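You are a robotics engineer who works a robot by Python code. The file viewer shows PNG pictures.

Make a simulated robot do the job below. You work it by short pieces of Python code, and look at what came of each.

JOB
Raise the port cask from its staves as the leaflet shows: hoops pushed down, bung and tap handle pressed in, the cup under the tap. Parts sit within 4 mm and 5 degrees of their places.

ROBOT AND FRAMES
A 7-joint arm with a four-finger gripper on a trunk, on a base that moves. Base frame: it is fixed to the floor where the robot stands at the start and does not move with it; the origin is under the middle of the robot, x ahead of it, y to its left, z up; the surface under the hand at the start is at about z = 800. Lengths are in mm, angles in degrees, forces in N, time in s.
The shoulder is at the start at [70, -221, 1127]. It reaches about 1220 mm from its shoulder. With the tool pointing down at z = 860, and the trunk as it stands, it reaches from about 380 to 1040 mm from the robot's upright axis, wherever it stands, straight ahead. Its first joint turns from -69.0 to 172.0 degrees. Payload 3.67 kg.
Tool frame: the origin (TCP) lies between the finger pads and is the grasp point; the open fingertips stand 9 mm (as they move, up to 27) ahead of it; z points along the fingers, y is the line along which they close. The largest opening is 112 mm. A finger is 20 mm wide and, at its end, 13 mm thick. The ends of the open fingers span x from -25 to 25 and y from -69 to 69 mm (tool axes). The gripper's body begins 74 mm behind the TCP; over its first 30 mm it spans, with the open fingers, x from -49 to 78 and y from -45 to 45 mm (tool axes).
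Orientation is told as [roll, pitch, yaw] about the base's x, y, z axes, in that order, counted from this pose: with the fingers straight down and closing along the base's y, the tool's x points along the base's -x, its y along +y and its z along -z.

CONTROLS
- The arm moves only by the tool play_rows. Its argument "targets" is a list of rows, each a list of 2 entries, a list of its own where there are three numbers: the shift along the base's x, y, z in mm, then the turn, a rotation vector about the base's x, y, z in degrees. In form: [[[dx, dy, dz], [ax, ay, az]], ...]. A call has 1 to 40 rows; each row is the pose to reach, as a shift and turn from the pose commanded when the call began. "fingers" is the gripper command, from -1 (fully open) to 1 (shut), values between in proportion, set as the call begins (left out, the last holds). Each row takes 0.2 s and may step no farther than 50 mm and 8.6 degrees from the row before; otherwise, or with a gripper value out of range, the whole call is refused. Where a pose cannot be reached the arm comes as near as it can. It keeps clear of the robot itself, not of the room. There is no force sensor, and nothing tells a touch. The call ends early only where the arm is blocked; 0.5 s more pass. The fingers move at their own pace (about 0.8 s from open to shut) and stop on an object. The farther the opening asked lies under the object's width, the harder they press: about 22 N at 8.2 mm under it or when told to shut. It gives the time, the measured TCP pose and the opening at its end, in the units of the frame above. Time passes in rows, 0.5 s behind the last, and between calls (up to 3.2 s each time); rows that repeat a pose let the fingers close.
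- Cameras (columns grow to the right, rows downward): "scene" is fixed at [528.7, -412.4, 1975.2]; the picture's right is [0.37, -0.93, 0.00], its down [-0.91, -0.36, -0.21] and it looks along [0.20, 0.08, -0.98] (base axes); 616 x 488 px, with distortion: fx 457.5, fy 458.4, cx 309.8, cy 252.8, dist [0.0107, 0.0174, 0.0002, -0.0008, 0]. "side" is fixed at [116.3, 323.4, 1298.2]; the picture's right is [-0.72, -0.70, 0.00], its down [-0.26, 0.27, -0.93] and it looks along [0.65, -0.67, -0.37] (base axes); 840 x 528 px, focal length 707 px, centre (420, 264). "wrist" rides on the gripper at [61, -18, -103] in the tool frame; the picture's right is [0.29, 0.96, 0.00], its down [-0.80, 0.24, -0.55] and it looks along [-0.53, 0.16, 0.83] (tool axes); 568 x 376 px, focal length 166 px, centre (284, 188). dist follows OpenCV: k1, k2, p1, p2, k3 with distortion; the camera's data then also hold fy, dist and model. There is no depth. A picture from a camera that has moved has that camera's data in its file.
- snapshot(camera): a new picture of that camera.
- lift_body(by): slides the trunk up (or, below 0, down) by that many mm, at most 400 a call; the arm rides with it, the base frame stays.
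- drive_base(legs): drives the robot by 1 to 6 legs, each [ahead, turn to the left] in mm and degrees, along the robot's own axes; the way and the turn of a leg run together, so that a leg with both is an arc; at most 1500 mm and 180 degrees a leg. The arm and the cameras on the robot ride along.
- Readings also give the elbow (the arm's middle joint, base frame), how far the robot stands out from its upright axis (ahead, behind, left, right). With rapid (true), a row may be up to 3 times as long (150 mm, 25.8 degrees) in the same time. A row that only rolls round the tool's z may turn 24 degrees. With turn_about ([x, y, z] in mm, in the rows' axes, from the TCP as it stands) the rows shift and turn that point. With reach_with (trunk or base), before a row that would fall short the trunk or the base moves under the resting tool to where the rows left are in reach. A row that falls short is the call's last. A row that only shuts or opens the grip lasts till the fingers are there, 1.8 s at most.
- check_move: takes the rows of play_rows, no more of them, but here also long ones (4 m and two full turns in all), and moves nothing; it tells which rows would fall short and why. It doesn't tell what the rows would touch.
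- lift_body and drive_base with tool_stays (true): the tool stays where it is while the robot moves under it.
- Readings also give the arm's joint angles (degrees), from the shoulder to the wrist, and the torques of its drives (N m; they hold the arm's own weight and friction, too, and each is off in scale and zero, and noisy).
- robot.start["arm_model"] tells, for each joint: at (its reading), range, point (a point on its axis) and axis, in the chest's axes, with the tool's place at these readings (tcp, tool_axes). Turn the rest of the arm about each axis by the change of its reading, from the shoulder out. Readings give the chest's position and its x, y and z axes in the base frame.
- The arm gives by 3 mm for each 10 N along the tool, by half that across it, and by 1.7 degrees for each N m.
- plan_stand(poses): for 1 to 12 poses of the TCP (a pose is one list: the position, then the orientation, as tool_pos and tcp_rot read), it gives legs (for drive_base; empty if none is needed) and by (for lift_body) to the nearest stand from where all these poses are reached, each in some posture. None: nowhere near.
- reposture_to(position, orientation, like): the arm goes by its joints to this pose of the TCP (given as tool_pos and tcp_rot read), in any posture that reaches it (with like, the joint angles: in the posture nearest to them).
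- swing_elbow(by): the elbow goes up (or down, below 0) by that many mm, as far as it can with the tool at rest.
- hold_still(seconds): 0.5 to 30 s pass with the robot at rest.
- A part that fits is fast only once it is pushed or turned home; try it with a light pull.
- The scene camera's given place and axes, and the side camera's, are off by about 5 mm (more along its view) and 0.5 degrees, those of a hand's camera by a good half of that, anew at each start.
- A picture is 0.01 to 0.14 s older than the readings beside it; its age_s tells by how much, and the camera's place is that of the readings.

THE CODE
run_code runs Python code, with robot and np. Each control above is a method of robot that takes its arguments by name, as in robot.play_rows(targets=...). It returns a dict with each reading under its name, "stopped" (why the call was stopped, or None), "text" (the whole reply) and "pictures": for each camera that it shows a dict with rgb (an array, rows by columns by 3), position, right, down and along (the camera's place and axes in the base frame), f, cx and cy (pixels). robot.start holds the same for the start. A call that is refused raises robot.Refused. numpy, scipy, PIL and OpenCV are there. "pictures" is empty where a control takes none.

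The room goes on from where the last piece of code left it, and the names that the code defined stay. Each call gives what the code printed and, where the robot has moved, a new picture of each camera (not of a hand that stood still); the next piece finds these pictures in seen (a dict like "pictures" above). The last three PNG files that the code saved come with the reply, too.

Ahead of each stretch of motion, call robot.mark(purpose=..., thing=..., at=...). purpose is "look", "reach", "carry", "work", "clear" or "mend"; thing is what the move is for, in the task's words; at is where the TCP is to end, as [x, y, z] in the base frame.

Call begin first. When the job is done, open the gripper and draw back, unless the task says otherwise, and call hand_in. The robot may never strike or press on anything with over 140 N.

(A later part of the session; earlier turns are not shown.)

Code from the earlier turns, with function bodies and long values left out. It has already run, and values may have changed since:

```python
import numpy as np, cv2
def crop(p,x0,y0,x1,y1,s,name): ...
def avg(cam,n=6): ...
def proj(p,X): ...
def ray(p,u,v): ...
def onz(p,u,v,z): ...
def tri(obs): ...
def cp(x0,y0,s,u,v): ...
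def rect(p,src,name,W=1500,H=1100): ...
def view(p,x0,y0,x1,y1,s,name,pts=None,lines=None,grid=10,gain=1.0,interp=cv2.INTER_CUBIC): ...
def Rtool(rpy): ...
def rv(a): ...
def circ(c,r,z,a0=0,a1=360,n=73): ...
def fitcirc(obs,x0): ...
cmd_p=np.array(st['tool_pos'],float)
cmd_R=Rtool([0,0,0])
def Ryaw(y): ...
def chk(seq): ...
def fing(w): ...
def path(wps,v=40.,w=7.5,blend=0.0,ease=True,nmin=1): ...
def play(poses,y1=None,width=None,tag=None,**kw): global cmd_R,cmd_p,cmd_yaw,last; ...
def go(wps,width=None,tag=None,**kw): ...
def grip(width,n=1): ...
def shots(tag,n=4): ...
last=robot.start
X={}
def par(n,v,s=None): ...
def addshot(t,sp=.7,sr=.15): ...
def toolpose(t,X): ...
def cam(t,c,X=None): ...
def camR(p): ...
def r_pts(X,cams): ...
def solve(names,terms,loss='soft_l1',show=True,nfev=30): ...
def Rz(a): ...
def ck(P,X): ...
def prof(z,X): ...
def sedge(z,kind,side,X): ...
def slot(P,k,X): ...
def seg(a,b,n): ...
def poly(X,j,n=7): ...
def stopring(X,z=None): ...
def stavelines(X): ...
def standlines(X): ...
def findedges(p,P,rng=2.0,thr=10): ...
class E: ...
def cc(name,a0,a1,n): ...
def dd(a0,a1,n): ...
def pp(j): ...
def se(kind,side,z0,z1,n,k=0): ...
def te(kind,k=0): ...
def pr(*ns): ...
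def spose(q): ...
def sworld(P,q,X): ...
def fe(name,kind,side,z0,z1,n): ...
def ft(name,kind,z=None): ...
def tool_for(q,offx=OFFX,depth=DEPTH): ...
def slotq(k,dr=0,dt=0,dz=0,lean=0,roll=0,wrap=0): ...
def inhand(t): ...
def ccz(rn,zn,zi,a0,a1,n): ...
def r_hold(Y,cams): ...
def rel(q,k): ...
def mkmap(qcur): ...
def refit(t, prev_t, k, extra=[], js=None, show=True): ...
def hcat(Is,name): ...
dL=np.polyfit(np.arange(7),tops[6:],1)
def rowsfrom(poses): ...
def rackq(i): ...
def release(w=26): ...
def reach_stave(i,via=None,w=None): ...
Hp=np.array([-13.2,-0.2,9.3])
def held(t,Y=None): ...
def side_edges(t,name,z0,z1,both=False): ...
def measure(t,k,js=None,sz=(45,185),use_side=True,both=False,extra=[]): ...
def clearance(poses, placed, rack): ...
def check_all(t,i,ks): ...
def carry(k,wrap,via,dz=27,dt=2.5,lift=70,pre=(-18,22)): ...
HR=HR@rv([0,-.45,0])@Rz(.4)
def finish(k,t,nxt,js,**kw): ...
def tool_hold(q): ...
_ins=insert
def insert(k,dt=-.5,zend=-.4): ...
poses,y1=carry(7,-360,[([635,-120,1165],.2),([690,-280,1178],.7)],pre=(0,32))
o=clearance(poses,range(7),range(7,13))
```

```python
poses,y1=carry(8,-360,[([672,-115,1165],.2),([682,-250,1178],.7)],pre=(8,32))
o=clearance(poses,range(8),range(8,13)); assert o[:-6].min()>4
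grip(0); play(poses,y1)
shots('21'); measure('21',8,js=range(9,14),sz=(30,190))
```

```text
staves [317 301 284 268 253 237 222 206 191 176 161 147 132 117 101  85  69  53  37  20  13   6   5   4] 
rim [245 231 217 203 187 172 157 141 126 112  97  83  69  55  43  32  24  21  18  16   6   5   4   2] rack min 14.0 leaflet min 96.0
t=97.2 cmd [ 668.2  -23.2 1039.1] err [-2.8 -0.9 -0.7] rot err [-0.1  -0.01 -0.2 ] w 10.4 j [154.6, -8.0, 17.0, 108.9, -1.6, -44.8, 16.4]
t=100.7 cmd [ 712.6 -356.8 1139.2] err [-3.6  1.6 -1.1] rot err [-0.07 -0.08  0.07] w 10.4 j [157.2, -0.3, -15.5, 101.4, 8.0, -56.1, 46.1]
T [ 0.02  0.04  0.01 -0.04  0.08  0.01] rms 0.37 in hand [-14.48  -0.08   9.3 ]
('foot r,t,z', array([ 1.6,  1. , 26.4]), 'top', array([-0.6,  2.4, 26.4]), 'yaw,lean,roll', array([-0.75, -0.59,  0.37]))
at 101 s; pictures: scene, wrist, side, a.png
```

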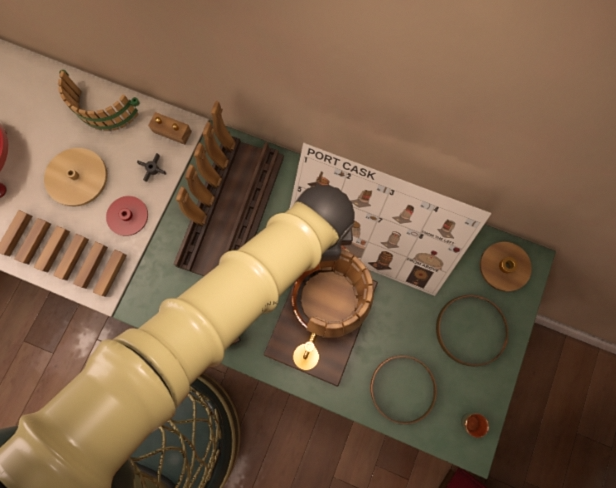

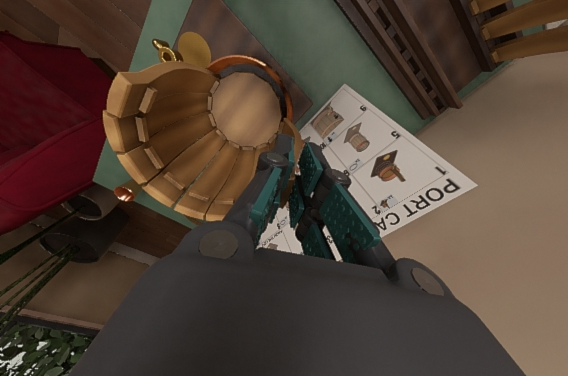

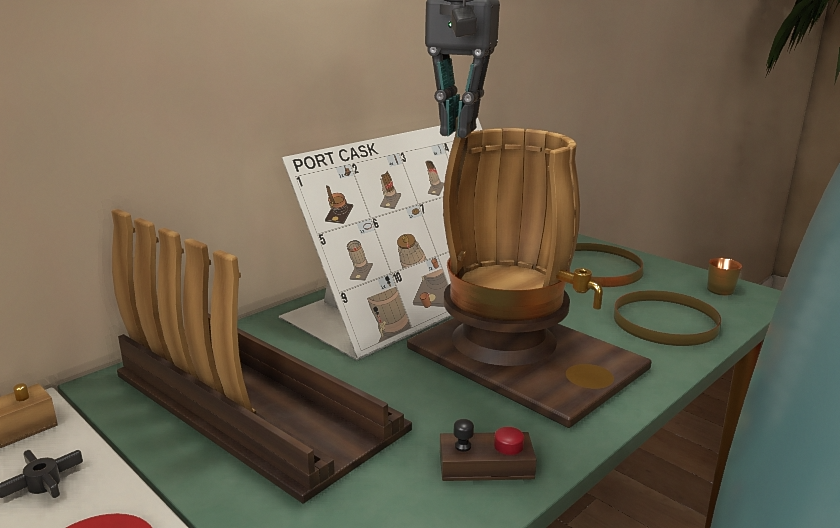

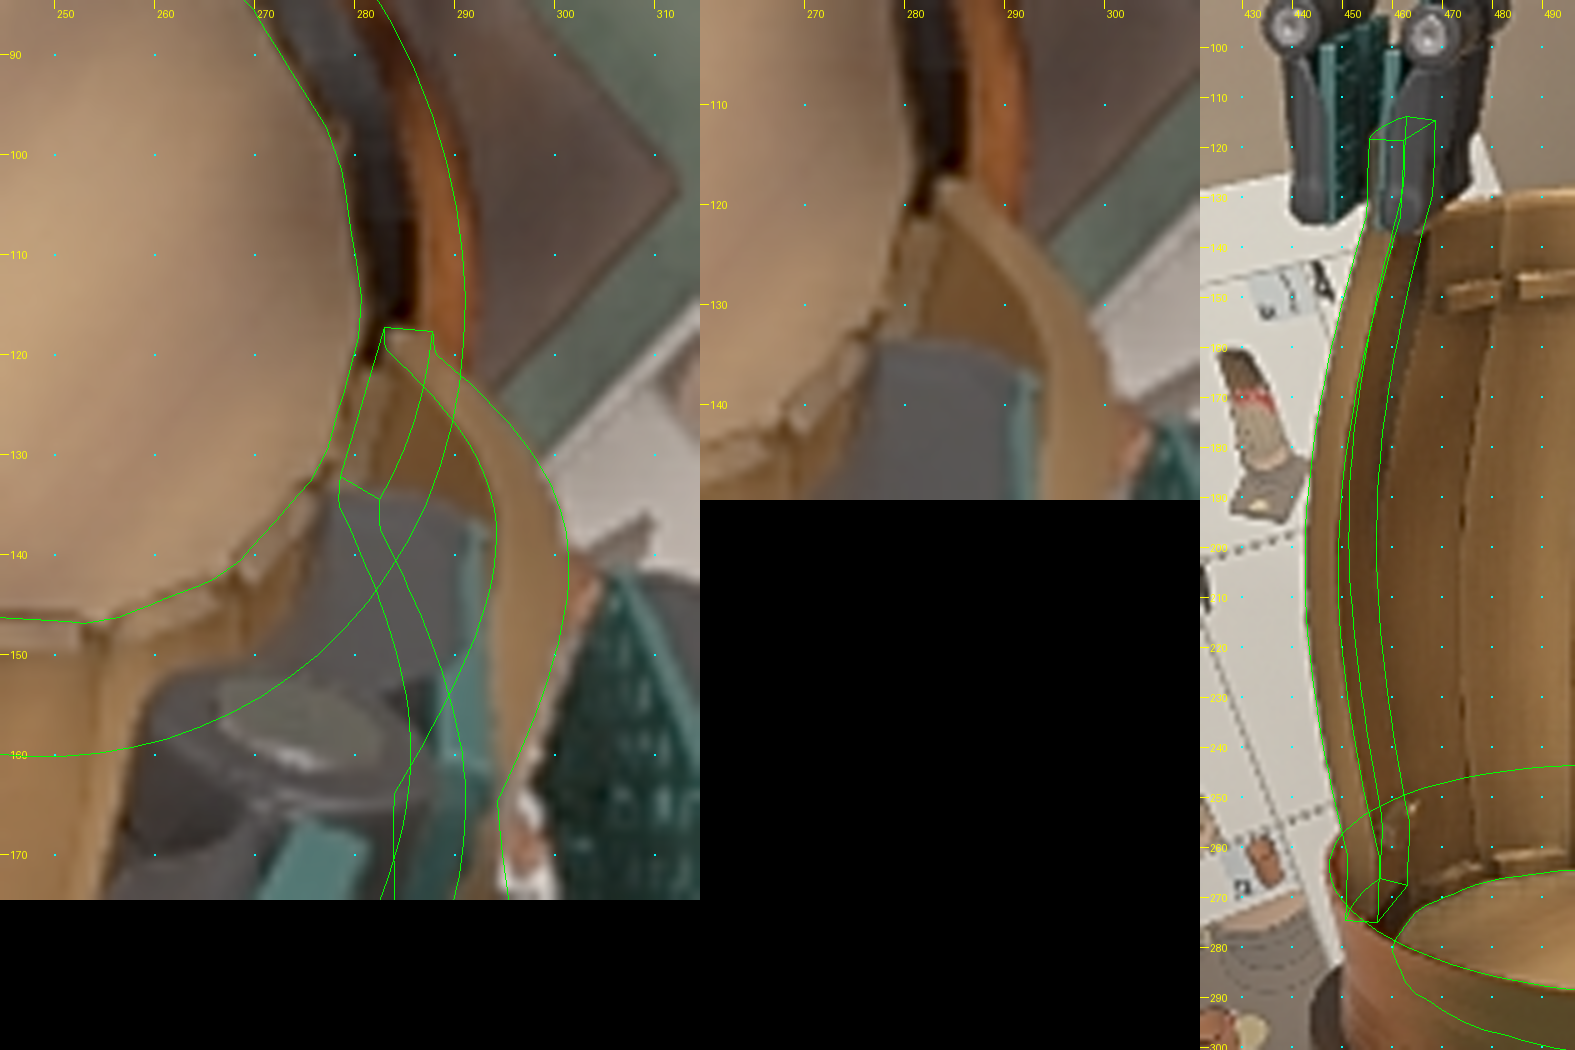

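```python
dL[1][0]+=.8; dL[1][1]+=.5
finish(8,'22',8,range(9,14),sz=(50,190))
```

```text
from [ 1.6  1.  26.7]
t=102.1 cmd [ 714.7 -359.1 1112.2] err [-1.8 -0.   0.8] rot err [0.35 0.03 0.12] w 10.4 j [155.3, 0.6, -15.2, 101.7, 7.8, -54.5, 45.2]
T [ 0.09  0.01 -0.   -0.02  0.03  0.01] rms 0.57 in hand [-14.21  -0.18   9.37]
('foot r,t,z', array([-0.8, -0.4,  0.1]), 'top', array([ 0.6, -1.6,  0.1]), 'yaw,lean,roll', array([ 0.25,  0.38, -0.33]))
t=102.6 cmd [ 714.7 -359.1 1112.2] err [-1.6 -0.4  0.5] rot err [0.35 0.03 0.12] w 27.7 j [155.2, 0.6, -15.2, 101.6, 7.8, -54.5, 45.2]
t=105.9 cmd [ 722.8  -19.2 1039.1] err [-0.8  0.   1.2] rot err [ 0.01 -0.1   0.1 ] w 27.7 j [149.6, -7.9, 15.9, 100.3, -2.9, -48.7, 15.9]
at 106 s; pictures: scene, wrist, side, a.png, b.png
```

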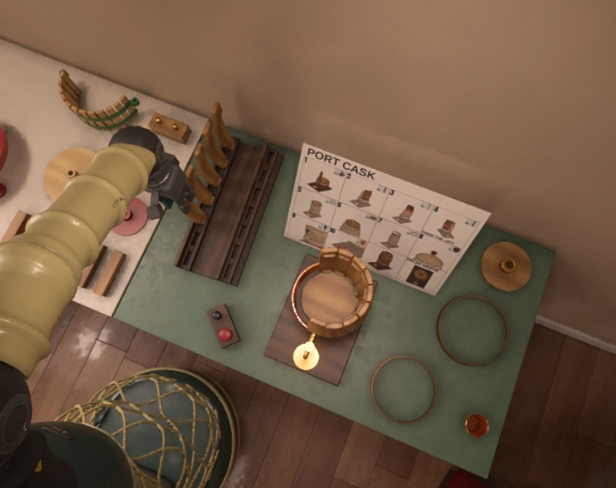

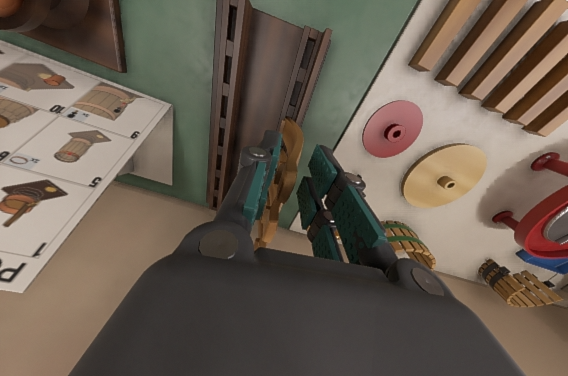

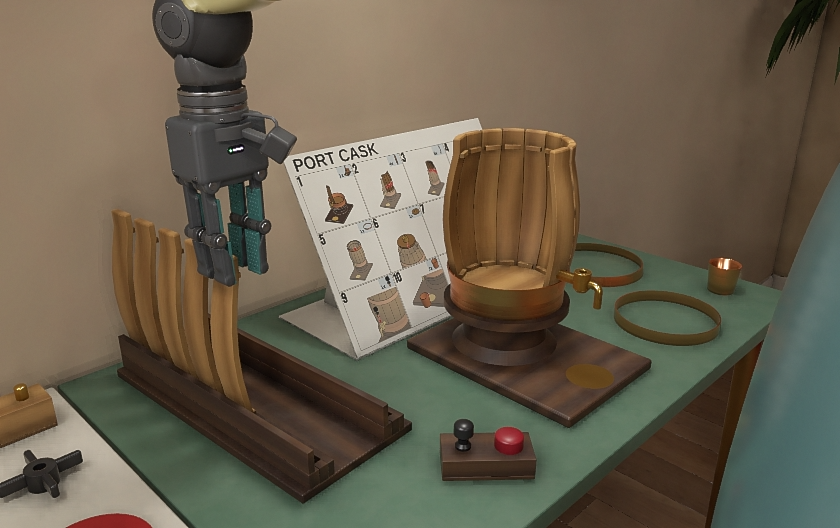

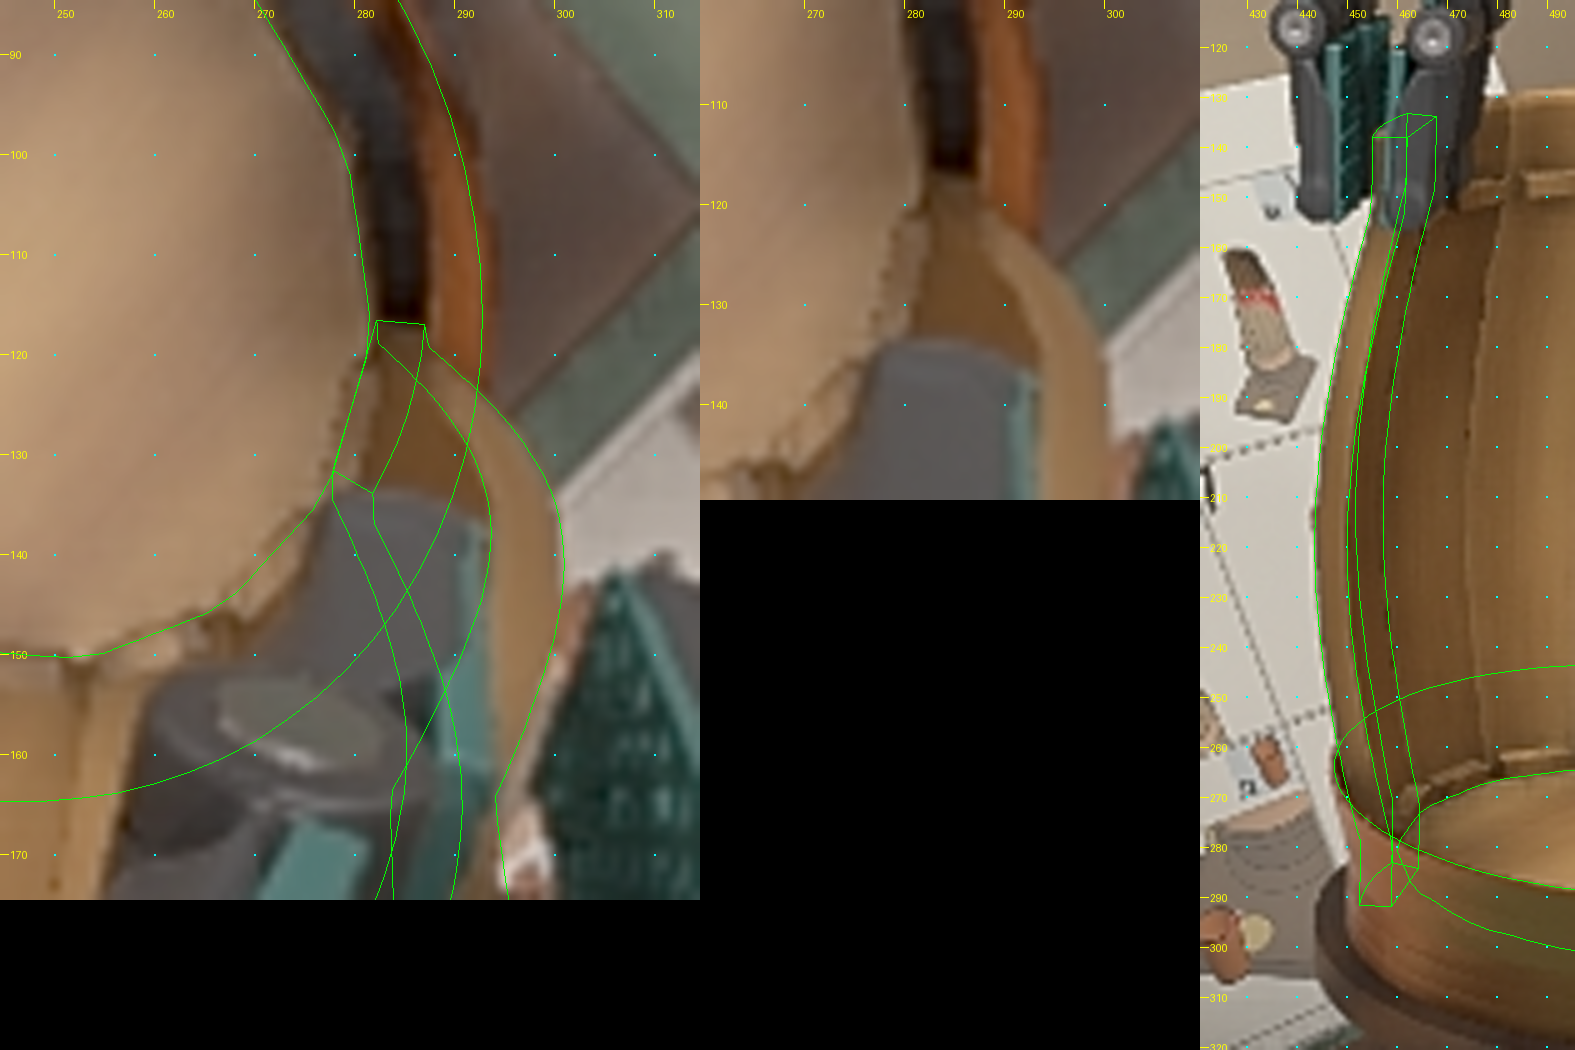

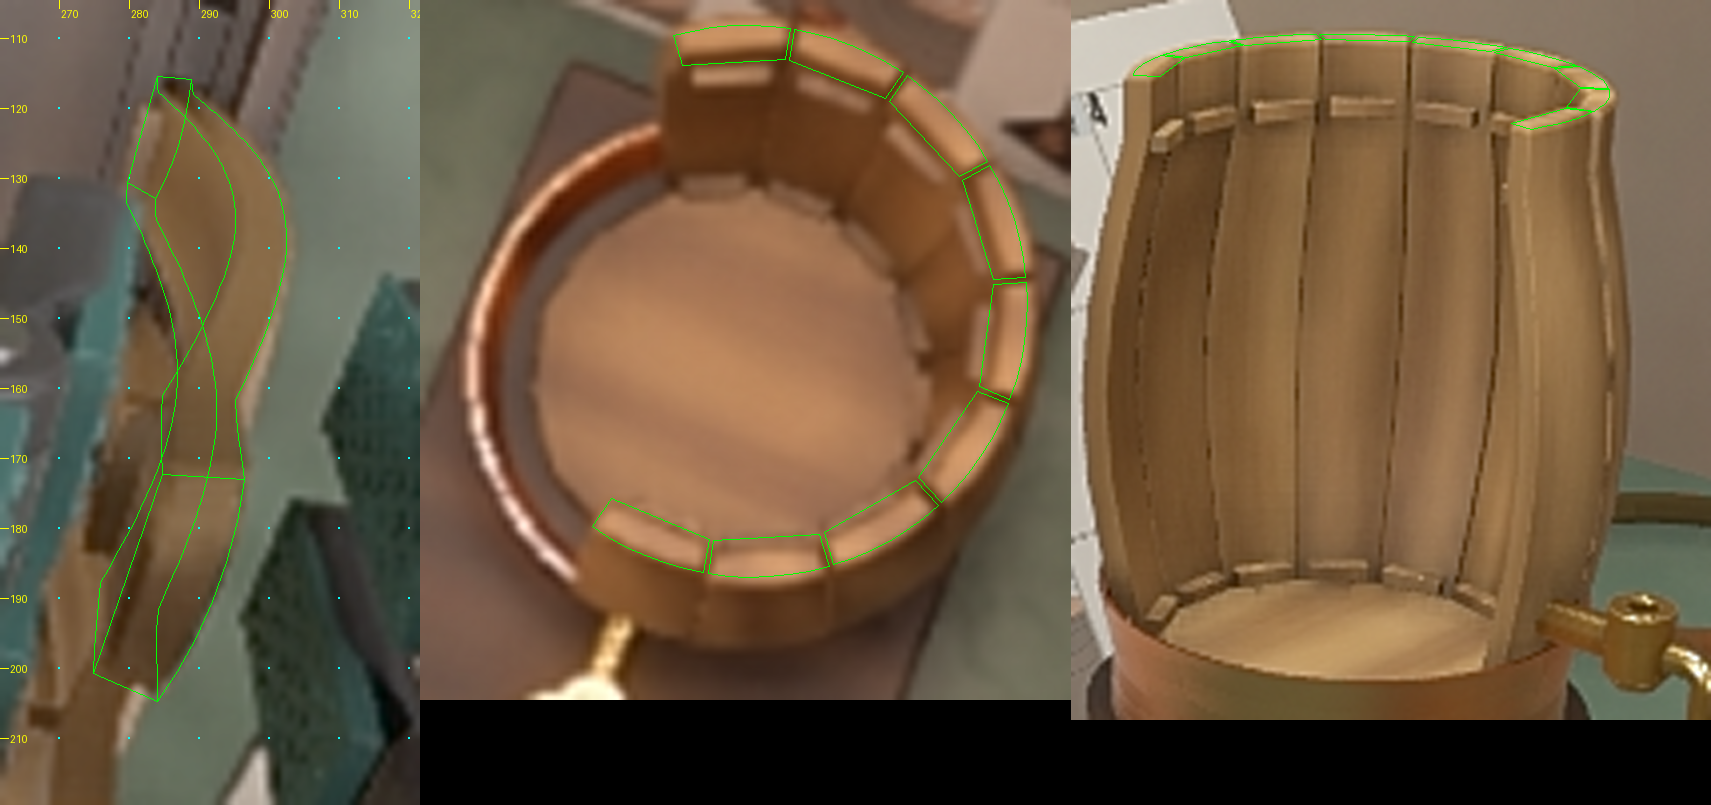

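```python
poses,y1=carry(9,-360,[([712,-110,1165],.2),([682,-230,1178],.7)],pre=(18,26))
o=clearance(poses,range(9),range(9,13)); assert o[:-6].min()>4
grip(0); play(poses,y1)
shots('23'); measure('23',9,js=range(10,14),sz=(30,190),both=True)
```

```text
staves [323 323 311 299 283 267 250 234 214 195 176 157 138 119 100  83  65  48  33  19  12   6   5   3] 
rim [289 288 277 267 252 238 224 211 193 175 157 137 118  98  80  61  44  29  19  16   6   6   4   3] rack min 14.0 leaflet min 109.0
t=106.4 cmd [ 722.8  -19.2 1039.1] err [ 0.1 -0.9  1. ] rot err [ 0.1   0.01 -0.  ] w 10.5 j [149.6, -7.9, 15.9, 100.4, -2.9, -48.6, 15.9]
t=109.4 cmd [ 687.9 -336.5 1139.2] err [-2.9 -0.7 15.8] rot err [-0.37 -0.85 -0.04] w 10.6 j [161.6, 4.5, -9.4, 104.5, -0.8, -55.4, 29.0]
T [ 0.13 -0.37 -0.01 -0.03 -0.05  0.04] rms 0.76 in hand [-13.31   1.66   7.88]
('foot r,t,z', array([ 3.3, -1.4, 39. ]), 'top', array([ 0.3,  2.1, 39. ]), 'yaw,lean,roll', array([ 0.75, -0.78,  0.93]))
at 109 s; pictures: scene, wrist, side, a.png
```

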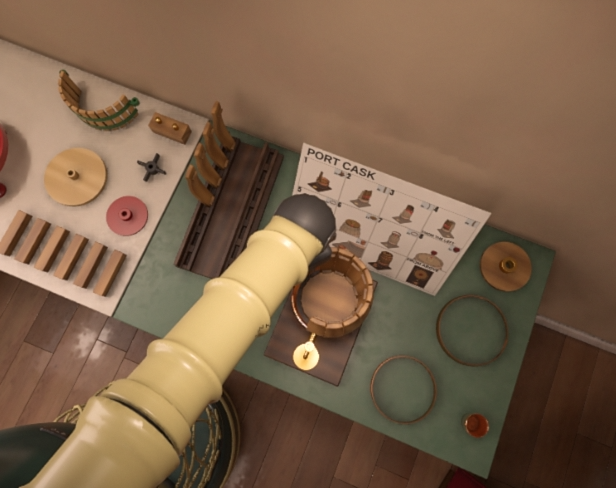

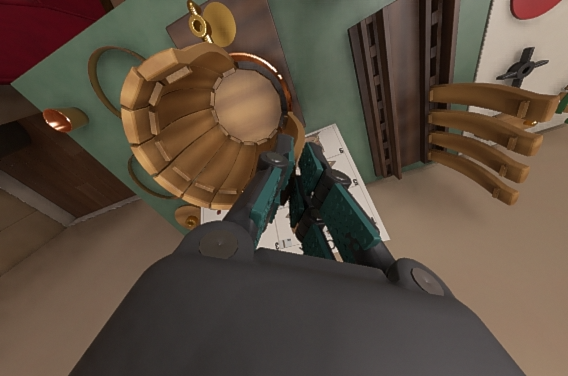

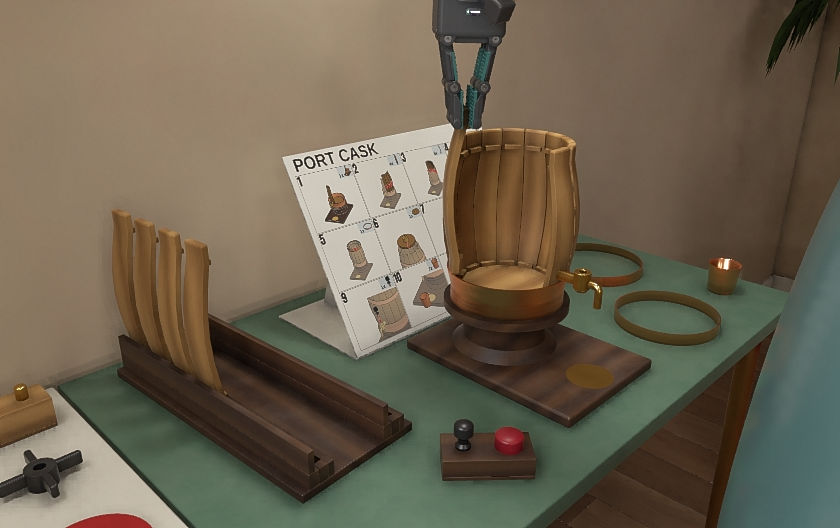

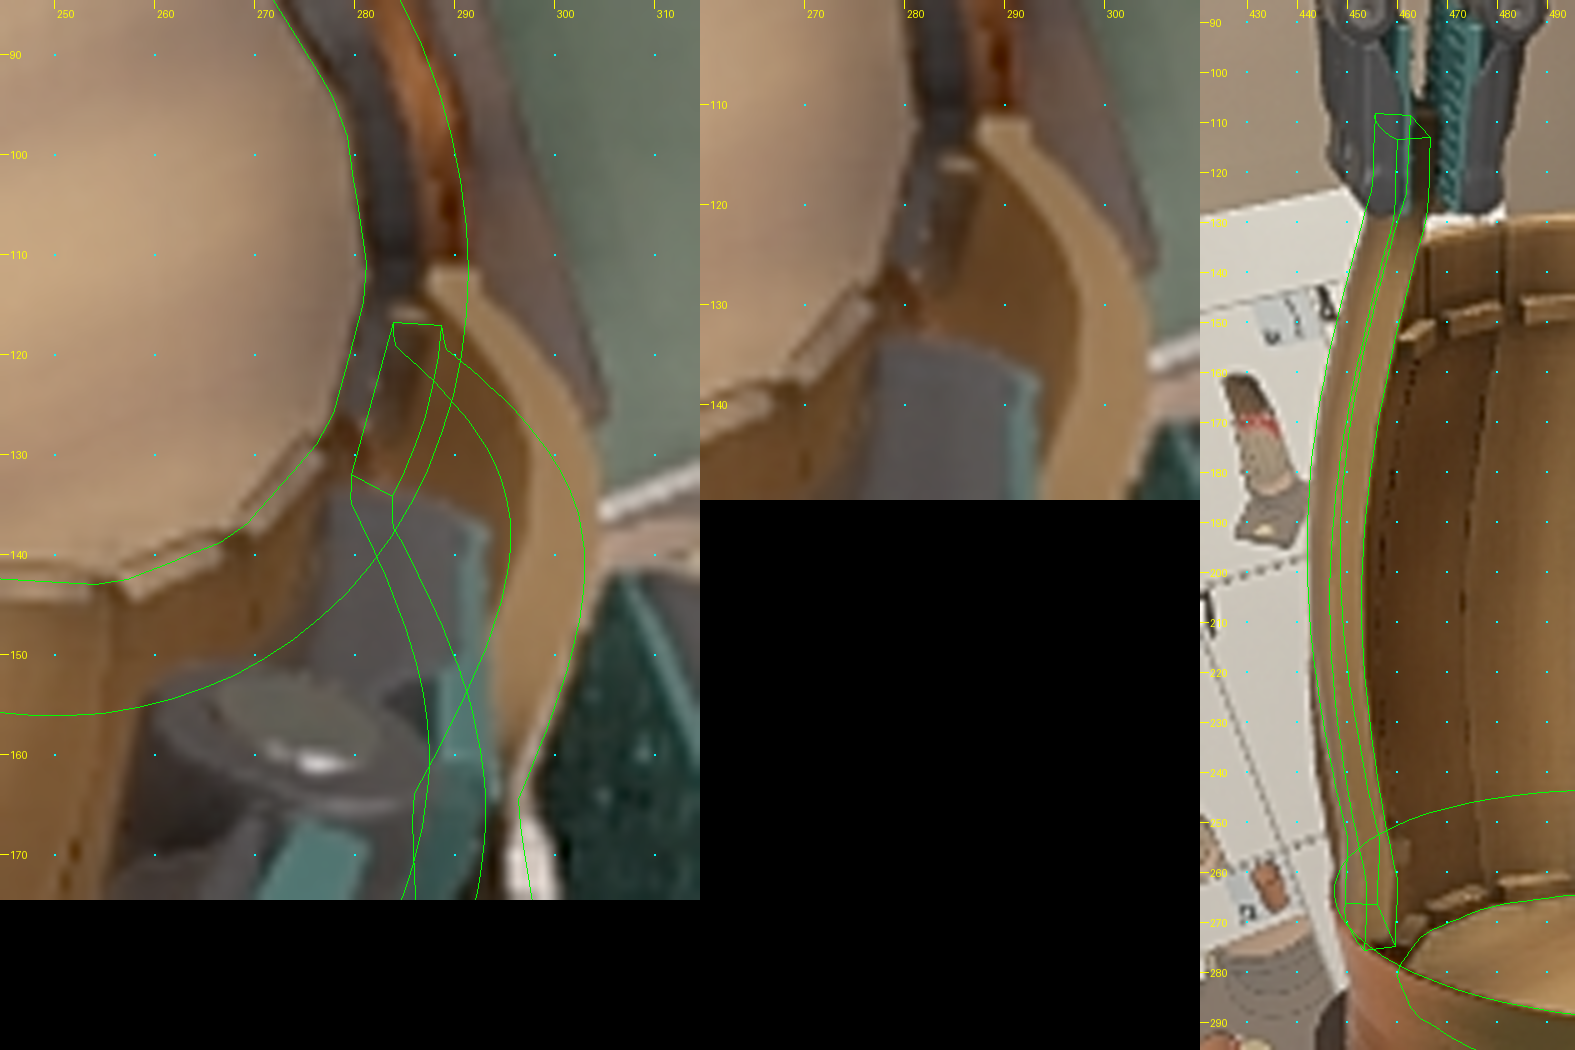

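```python
print(last['text'])
robot.mark(purpose='mend',thing='stave 9',at=list(map(float,cmd_p+[0,0,24])))
r=play([(cmd_p+[0,0,d],cmd_R.copy()) for d in (10,19,24)])
shots('24'); addshot('24')
q=held('24'); Ls=[sworld(l,q,X) for l in stavelines(X)]+standlines(X)[2:4]
hcat([view(cam('24','wrist'),245,85,315,215,9,None,lines=Ls,gain=1.4),view(cam('24','side'),425,80,500,290,6,None,lines=Ls,gain=1.2),view(cam('24','side'),425,80,500,290,6,None,gain=1.2)],'a.png')
```

```text
time: 109.4
tool_pos: [685.0, -337.2, 1155.0]
tcp_rot: [1.2, -1.0, -39.0]
width: 10.6
joint angles: [161.6, 4.5, -9.4, 104.5, -0.8, -55.4, 29.0]
joint torques: [10.72, -1.02, 0.2, -0.49, 0.39, -0.06, -0.12]
elbow: [267.3, -268.9, 1603.9]
joints allow a turn about the tool's z of: [90.0, -250.0]
trunk travel left (down, up): [-575.0, 265.0]
robot x, y, heading: [-4.1, -1.4, -0.0]
stands out: [738.0, 280.0, 300.0, 390.0]
chest position: [-2.5, 1.2, 1127.7]
chest axes: [[1.0, -0.0003, 0.0027], [0.0003, 1.0, -0.0008], [-0.0027, 0.0008, 1.0]]
t=110.3 cmd [ 687.9 -336.5 1163.2] err [-1.3 -1.2 -0.4] rot err [ 0.02  0.11 -0.05] w 10.6 j [162.1, 4.4, -9.4, 103.7, -0.6, -57.3, 28.9]
at 110 s; pictures: scene, wrist, side, a.png
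```

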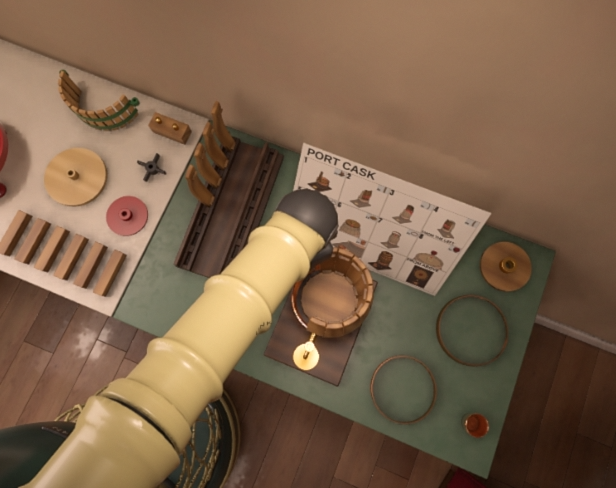

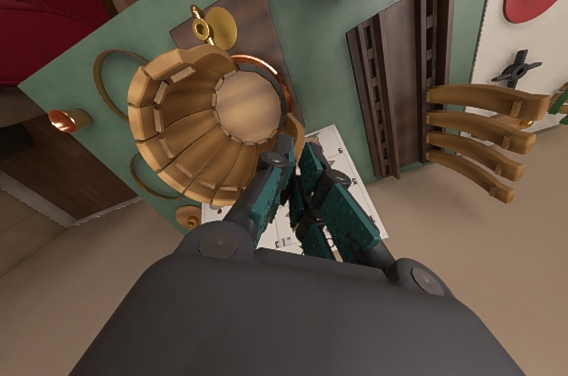

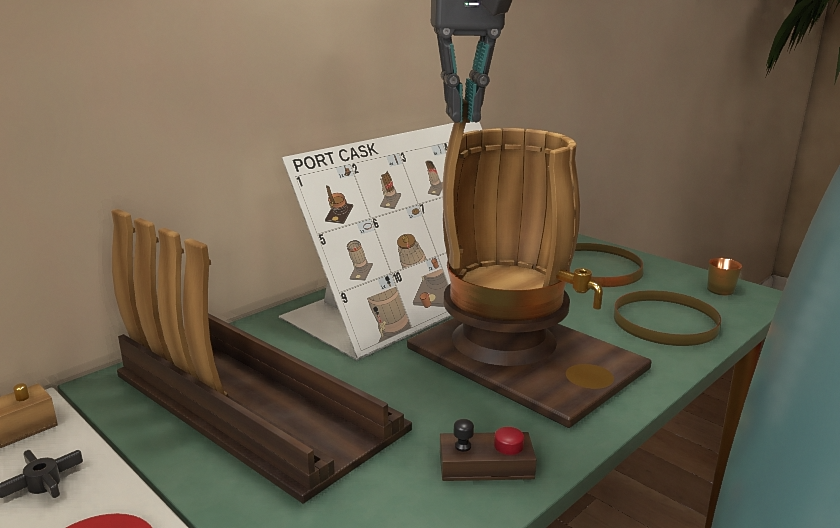

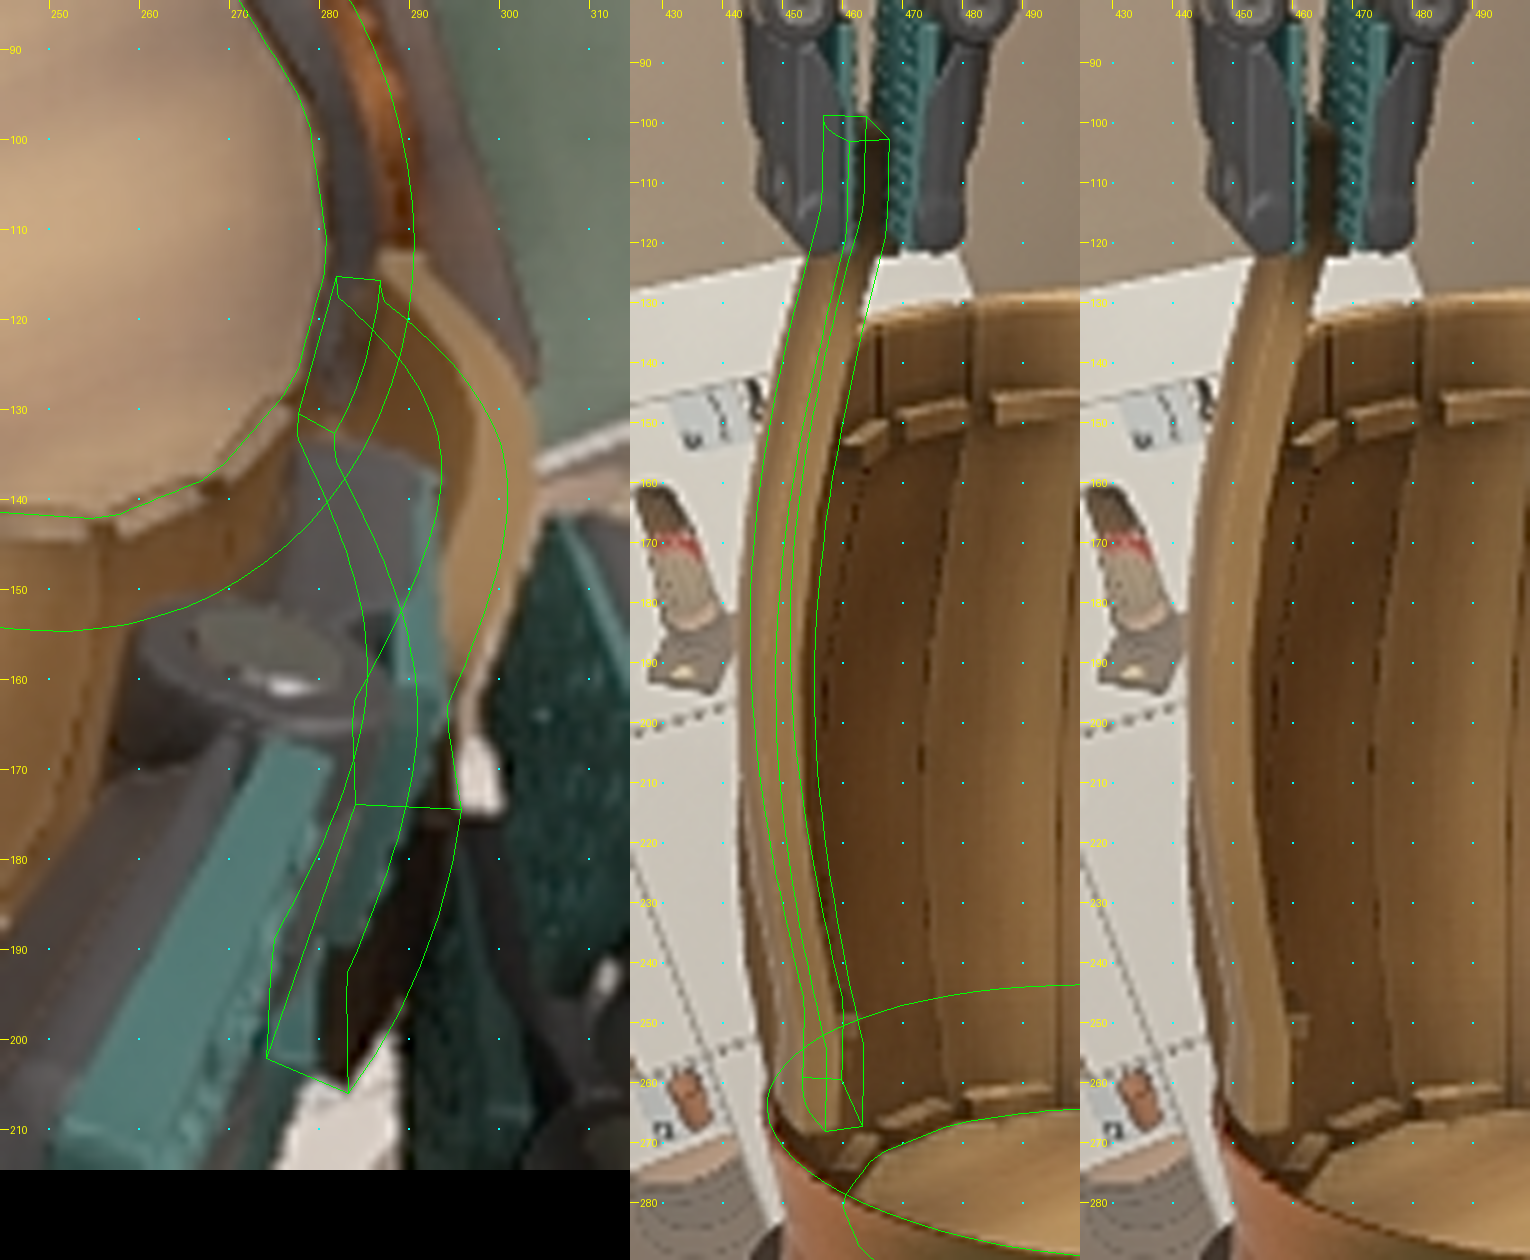

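```python
def measure2(t,k,js,q0,sz=(30,190),both=True,extra=None,use_side=True):
    addshot(t); par('h',q0,[5,5,5,1.5,1.5,1.5])
    def r_h(Y,cams):
        tp,tR=toolpose(t,Y); return (tR.T@(Y['h'][:3]-tp)-Hp)/[1.5,.5,1.5]
    Es=[E(t,'wrist',pp(j)) for j in js]+[E(t,'wrist',fe('h','o',1,35,150,14),thr=6),E(t,'wrist',fe('h','i',1,30,110,10),thr=5),E(t,'wrist',ft('h',1,0))]+(extra() if extra else [])
    if use_side: Es+=side_edges(t,'h',*sz,both=both)
    for rng in (2.5,1.8,1.4,1.2):
        for e in Es: e.find(rng)
        s=solve(['T'+t,'h'],Es+[r_h],show=False,nfev=6)
    tp,tR=toolpose(t,X)
    print('T',X['T'+t],'rms',np.sqrt(np.mean(s.fun**2)).round(2),'in hand',tR.T@(X['h'][:3]-tp)); print(rel(X['h'],k))
    Ls=[sworld(l,X['h'],X) for l in stavelines(X)]+standlines(X)[2:4]
    u,v=proj(cam(t,'side'),X['h'][:3])[0]
    hcat([view(cam(t,'wrist'),245,85,315,175,10,None,lines=Ls,gain=1.4),view(cam(t,'wrist'),260,100,310,150,10,None,gain=1.4),view(cam(t,'side'),u-40,v-25,u+35,v+185,5,None,lines=Ls,gain=1.2)],'a.png')
q=held('24'); q[4]-=1.9; q[5]-=1.3; q[2]+=1
measure2('24',9,range(10,14),q,extra=lambda:[E('24','side',ft('h',1,0))])
```

```text
T [ 0.14 -0.11  0.29 -0.02 -0.03  0.01] rms 0.56 in hand [-12.83  -0.05   7.54]
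('foot r,t,z', array([ 6.4,  9.9, 53.4]), 'top', array([-0.7,  2. , 53.2]), 'yaw,lean,roll', array([ 0.83, -1.91, -2.04]))
at 110 s; pictures: a.png
```

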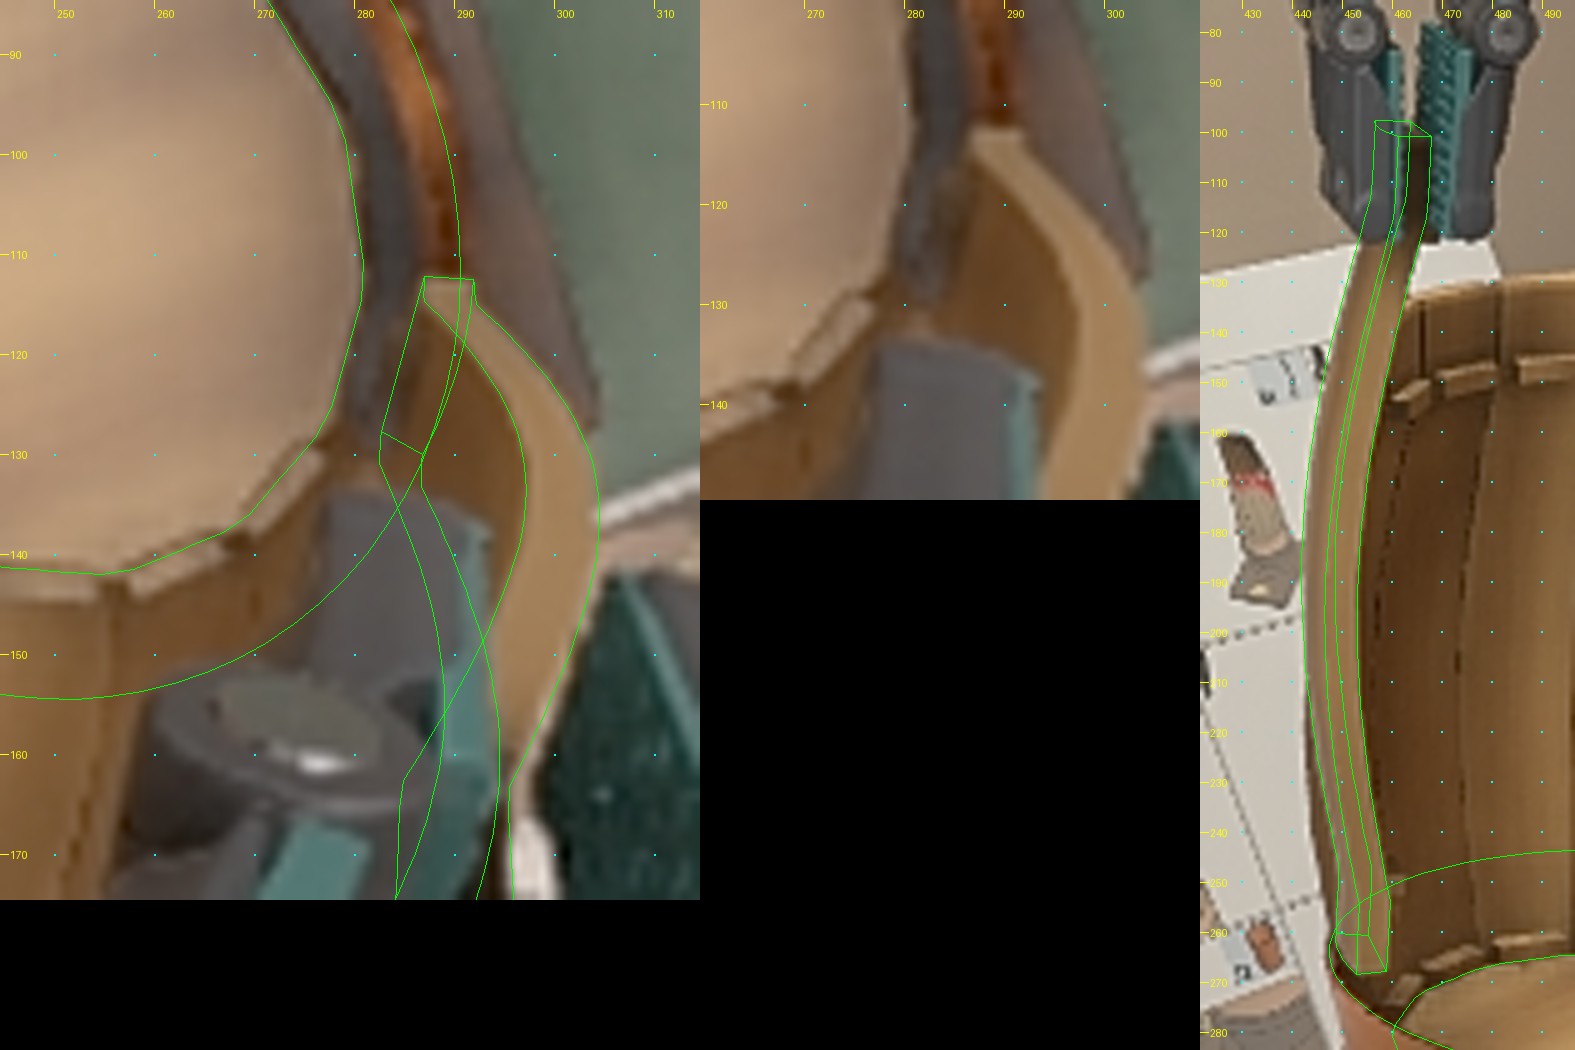

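```python
Hp0,HR0=Hp.copy(),HR.copy()
tp,tR=toolpose('24',X); p,R=spose(X['h']); Hp=tR.T@(p-tp); HR=tR.T@R
M=mkmap(X['h'])
ps=[M(slotq(9,2.5,6,54,-.8,-1)),M(slotq(9,-.5,3,54)),M(slotq(9,-.5,2.5,50)),M(slotq(9,-.2,2,37)),M(slotq(9,0,1.5,27))]
robot.mark(purpose='carry',thing='stave 9',at=list(map(float,M(slotq(9))[0])))
play([(a,b[1]) for a,b in ps],ps[-1][1][0])
shots('25'); addshot('25'); measure2('25',9,range(10,14),held('25'),sz=(40,190))
```

```text
t=111.7 cmd [ 688.8 -335.8 1136.5] err [-1.5 -0.5 -1.3] rot err [-0.06 -0.12 -0.02] w 10.6 j [160.6, 2.5, -10.0, 105.6, -1.2, -53.2, 30.2]
T [ 0.22 -0.52 -0.11 -0.07 -0.07  0.04] rms 0.48 in hand [-13.04   0.16   7.57]
('foot r,t,z', array([-0.3,  0.3, 26. ]), 'top', array([-0.2,  0.9, 26. ]), 'yaw,lean,roll', array([0.42, 0.02, 0.18]))
at 112 s; pictures: scene, wrist, side, a.png
```

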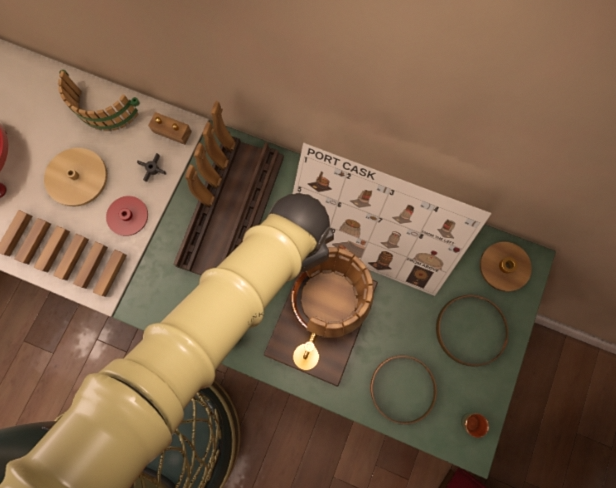

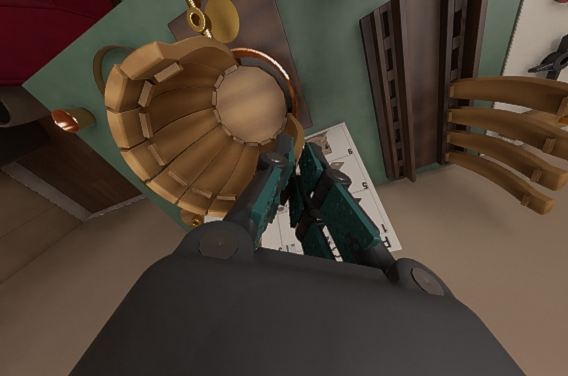

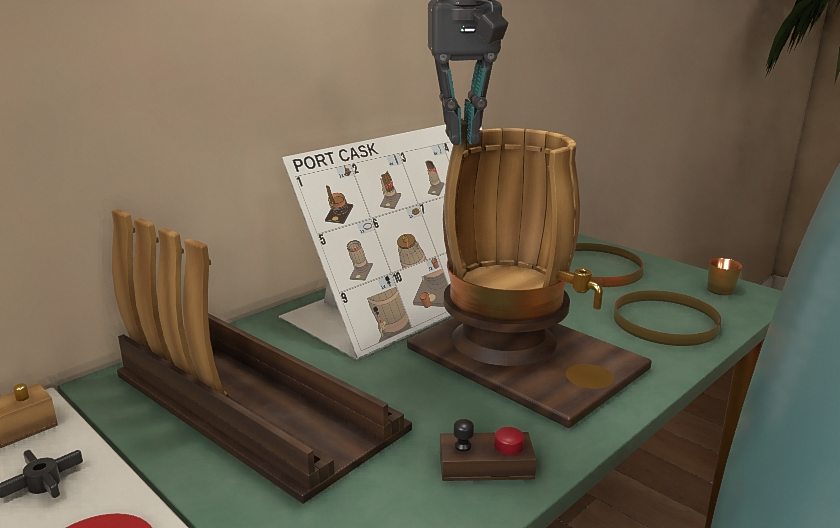

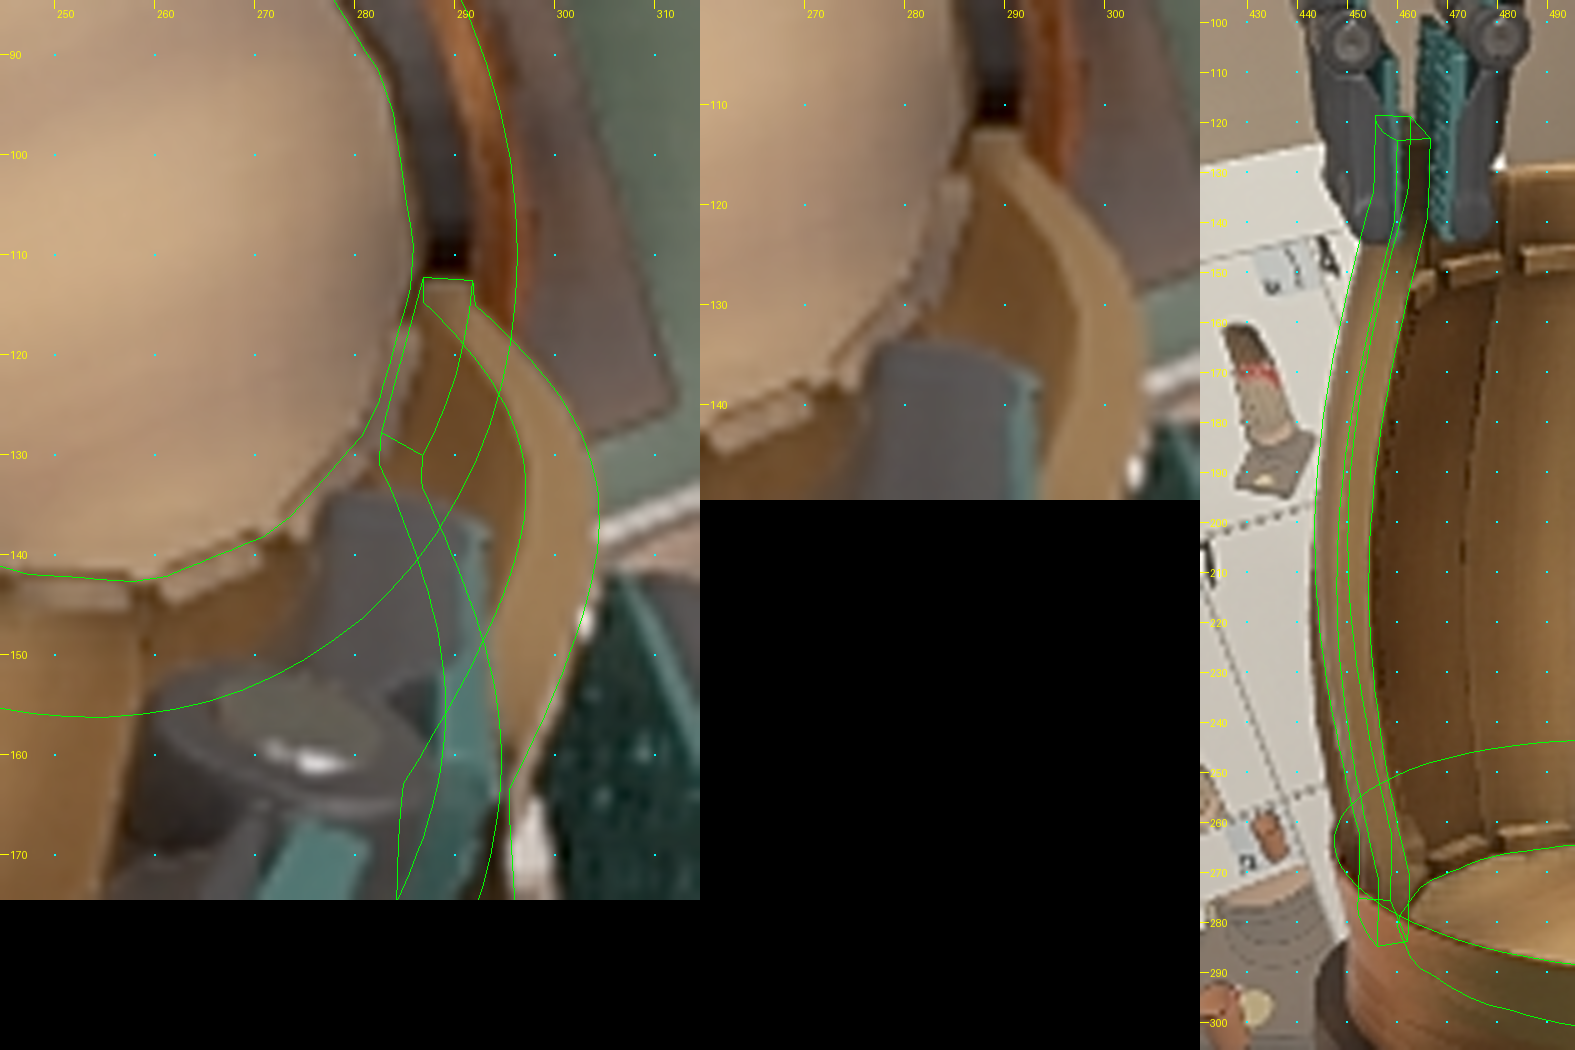

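```python
_ins(9,-.3,0.)
shots('26'); addshot('26'); measure2('26',9,range(10,14),held('26'),sz=(60,190))
_,f,_,tp_,_,a=rel(X['h'],9); assert abs(f[2])<2.2 and abs(f[0])<2.5 and abs(f[1])<3
Hp,HR=Hp0.copy(),HR0@rv([0,-.25,0])
release(28); reach_stave(9); check_all('26r',9,range(10))
```

```text
from [-0.3  0.3 26. ]
t=113.0 cmd [ 690.2 -336.1 1110.6] err [-0.8 -0.5 -1.1] rot err [ 0.16 -0.15  0.11] w 10.6 j [158.8, 2.7, -9.9, 106.6, -0.8, -50.7, 30.4]
T [ 0.22  0.26  0.33 -0.01  0.    0.01] rms 0.61 in hand [-13.1    0.23   5.56]
('foot r,t,z', array([0.5, 0.6, 2.3]), 'top', array([1.8, 0.1, 2.3]), 'yaw,lean,roll', array([ 0.8 ,  0.34, -0.14]))
Traceback (most recent call last):
  File "code46", line 4, in <module>
    _,f,_,tp_,_,a=rel(X['h'],9); assert abs(f[2])<2.2 and abs(f[0])<2.5 and abs(f[1])<3
                                        ^^^^^^^^^^^^^^^^^^^^^^^^^^^^^^^^^^^^^^^^^^^^^^^
AssertionError
at 113 s; pictures: scene, wrist, side, a.png
```

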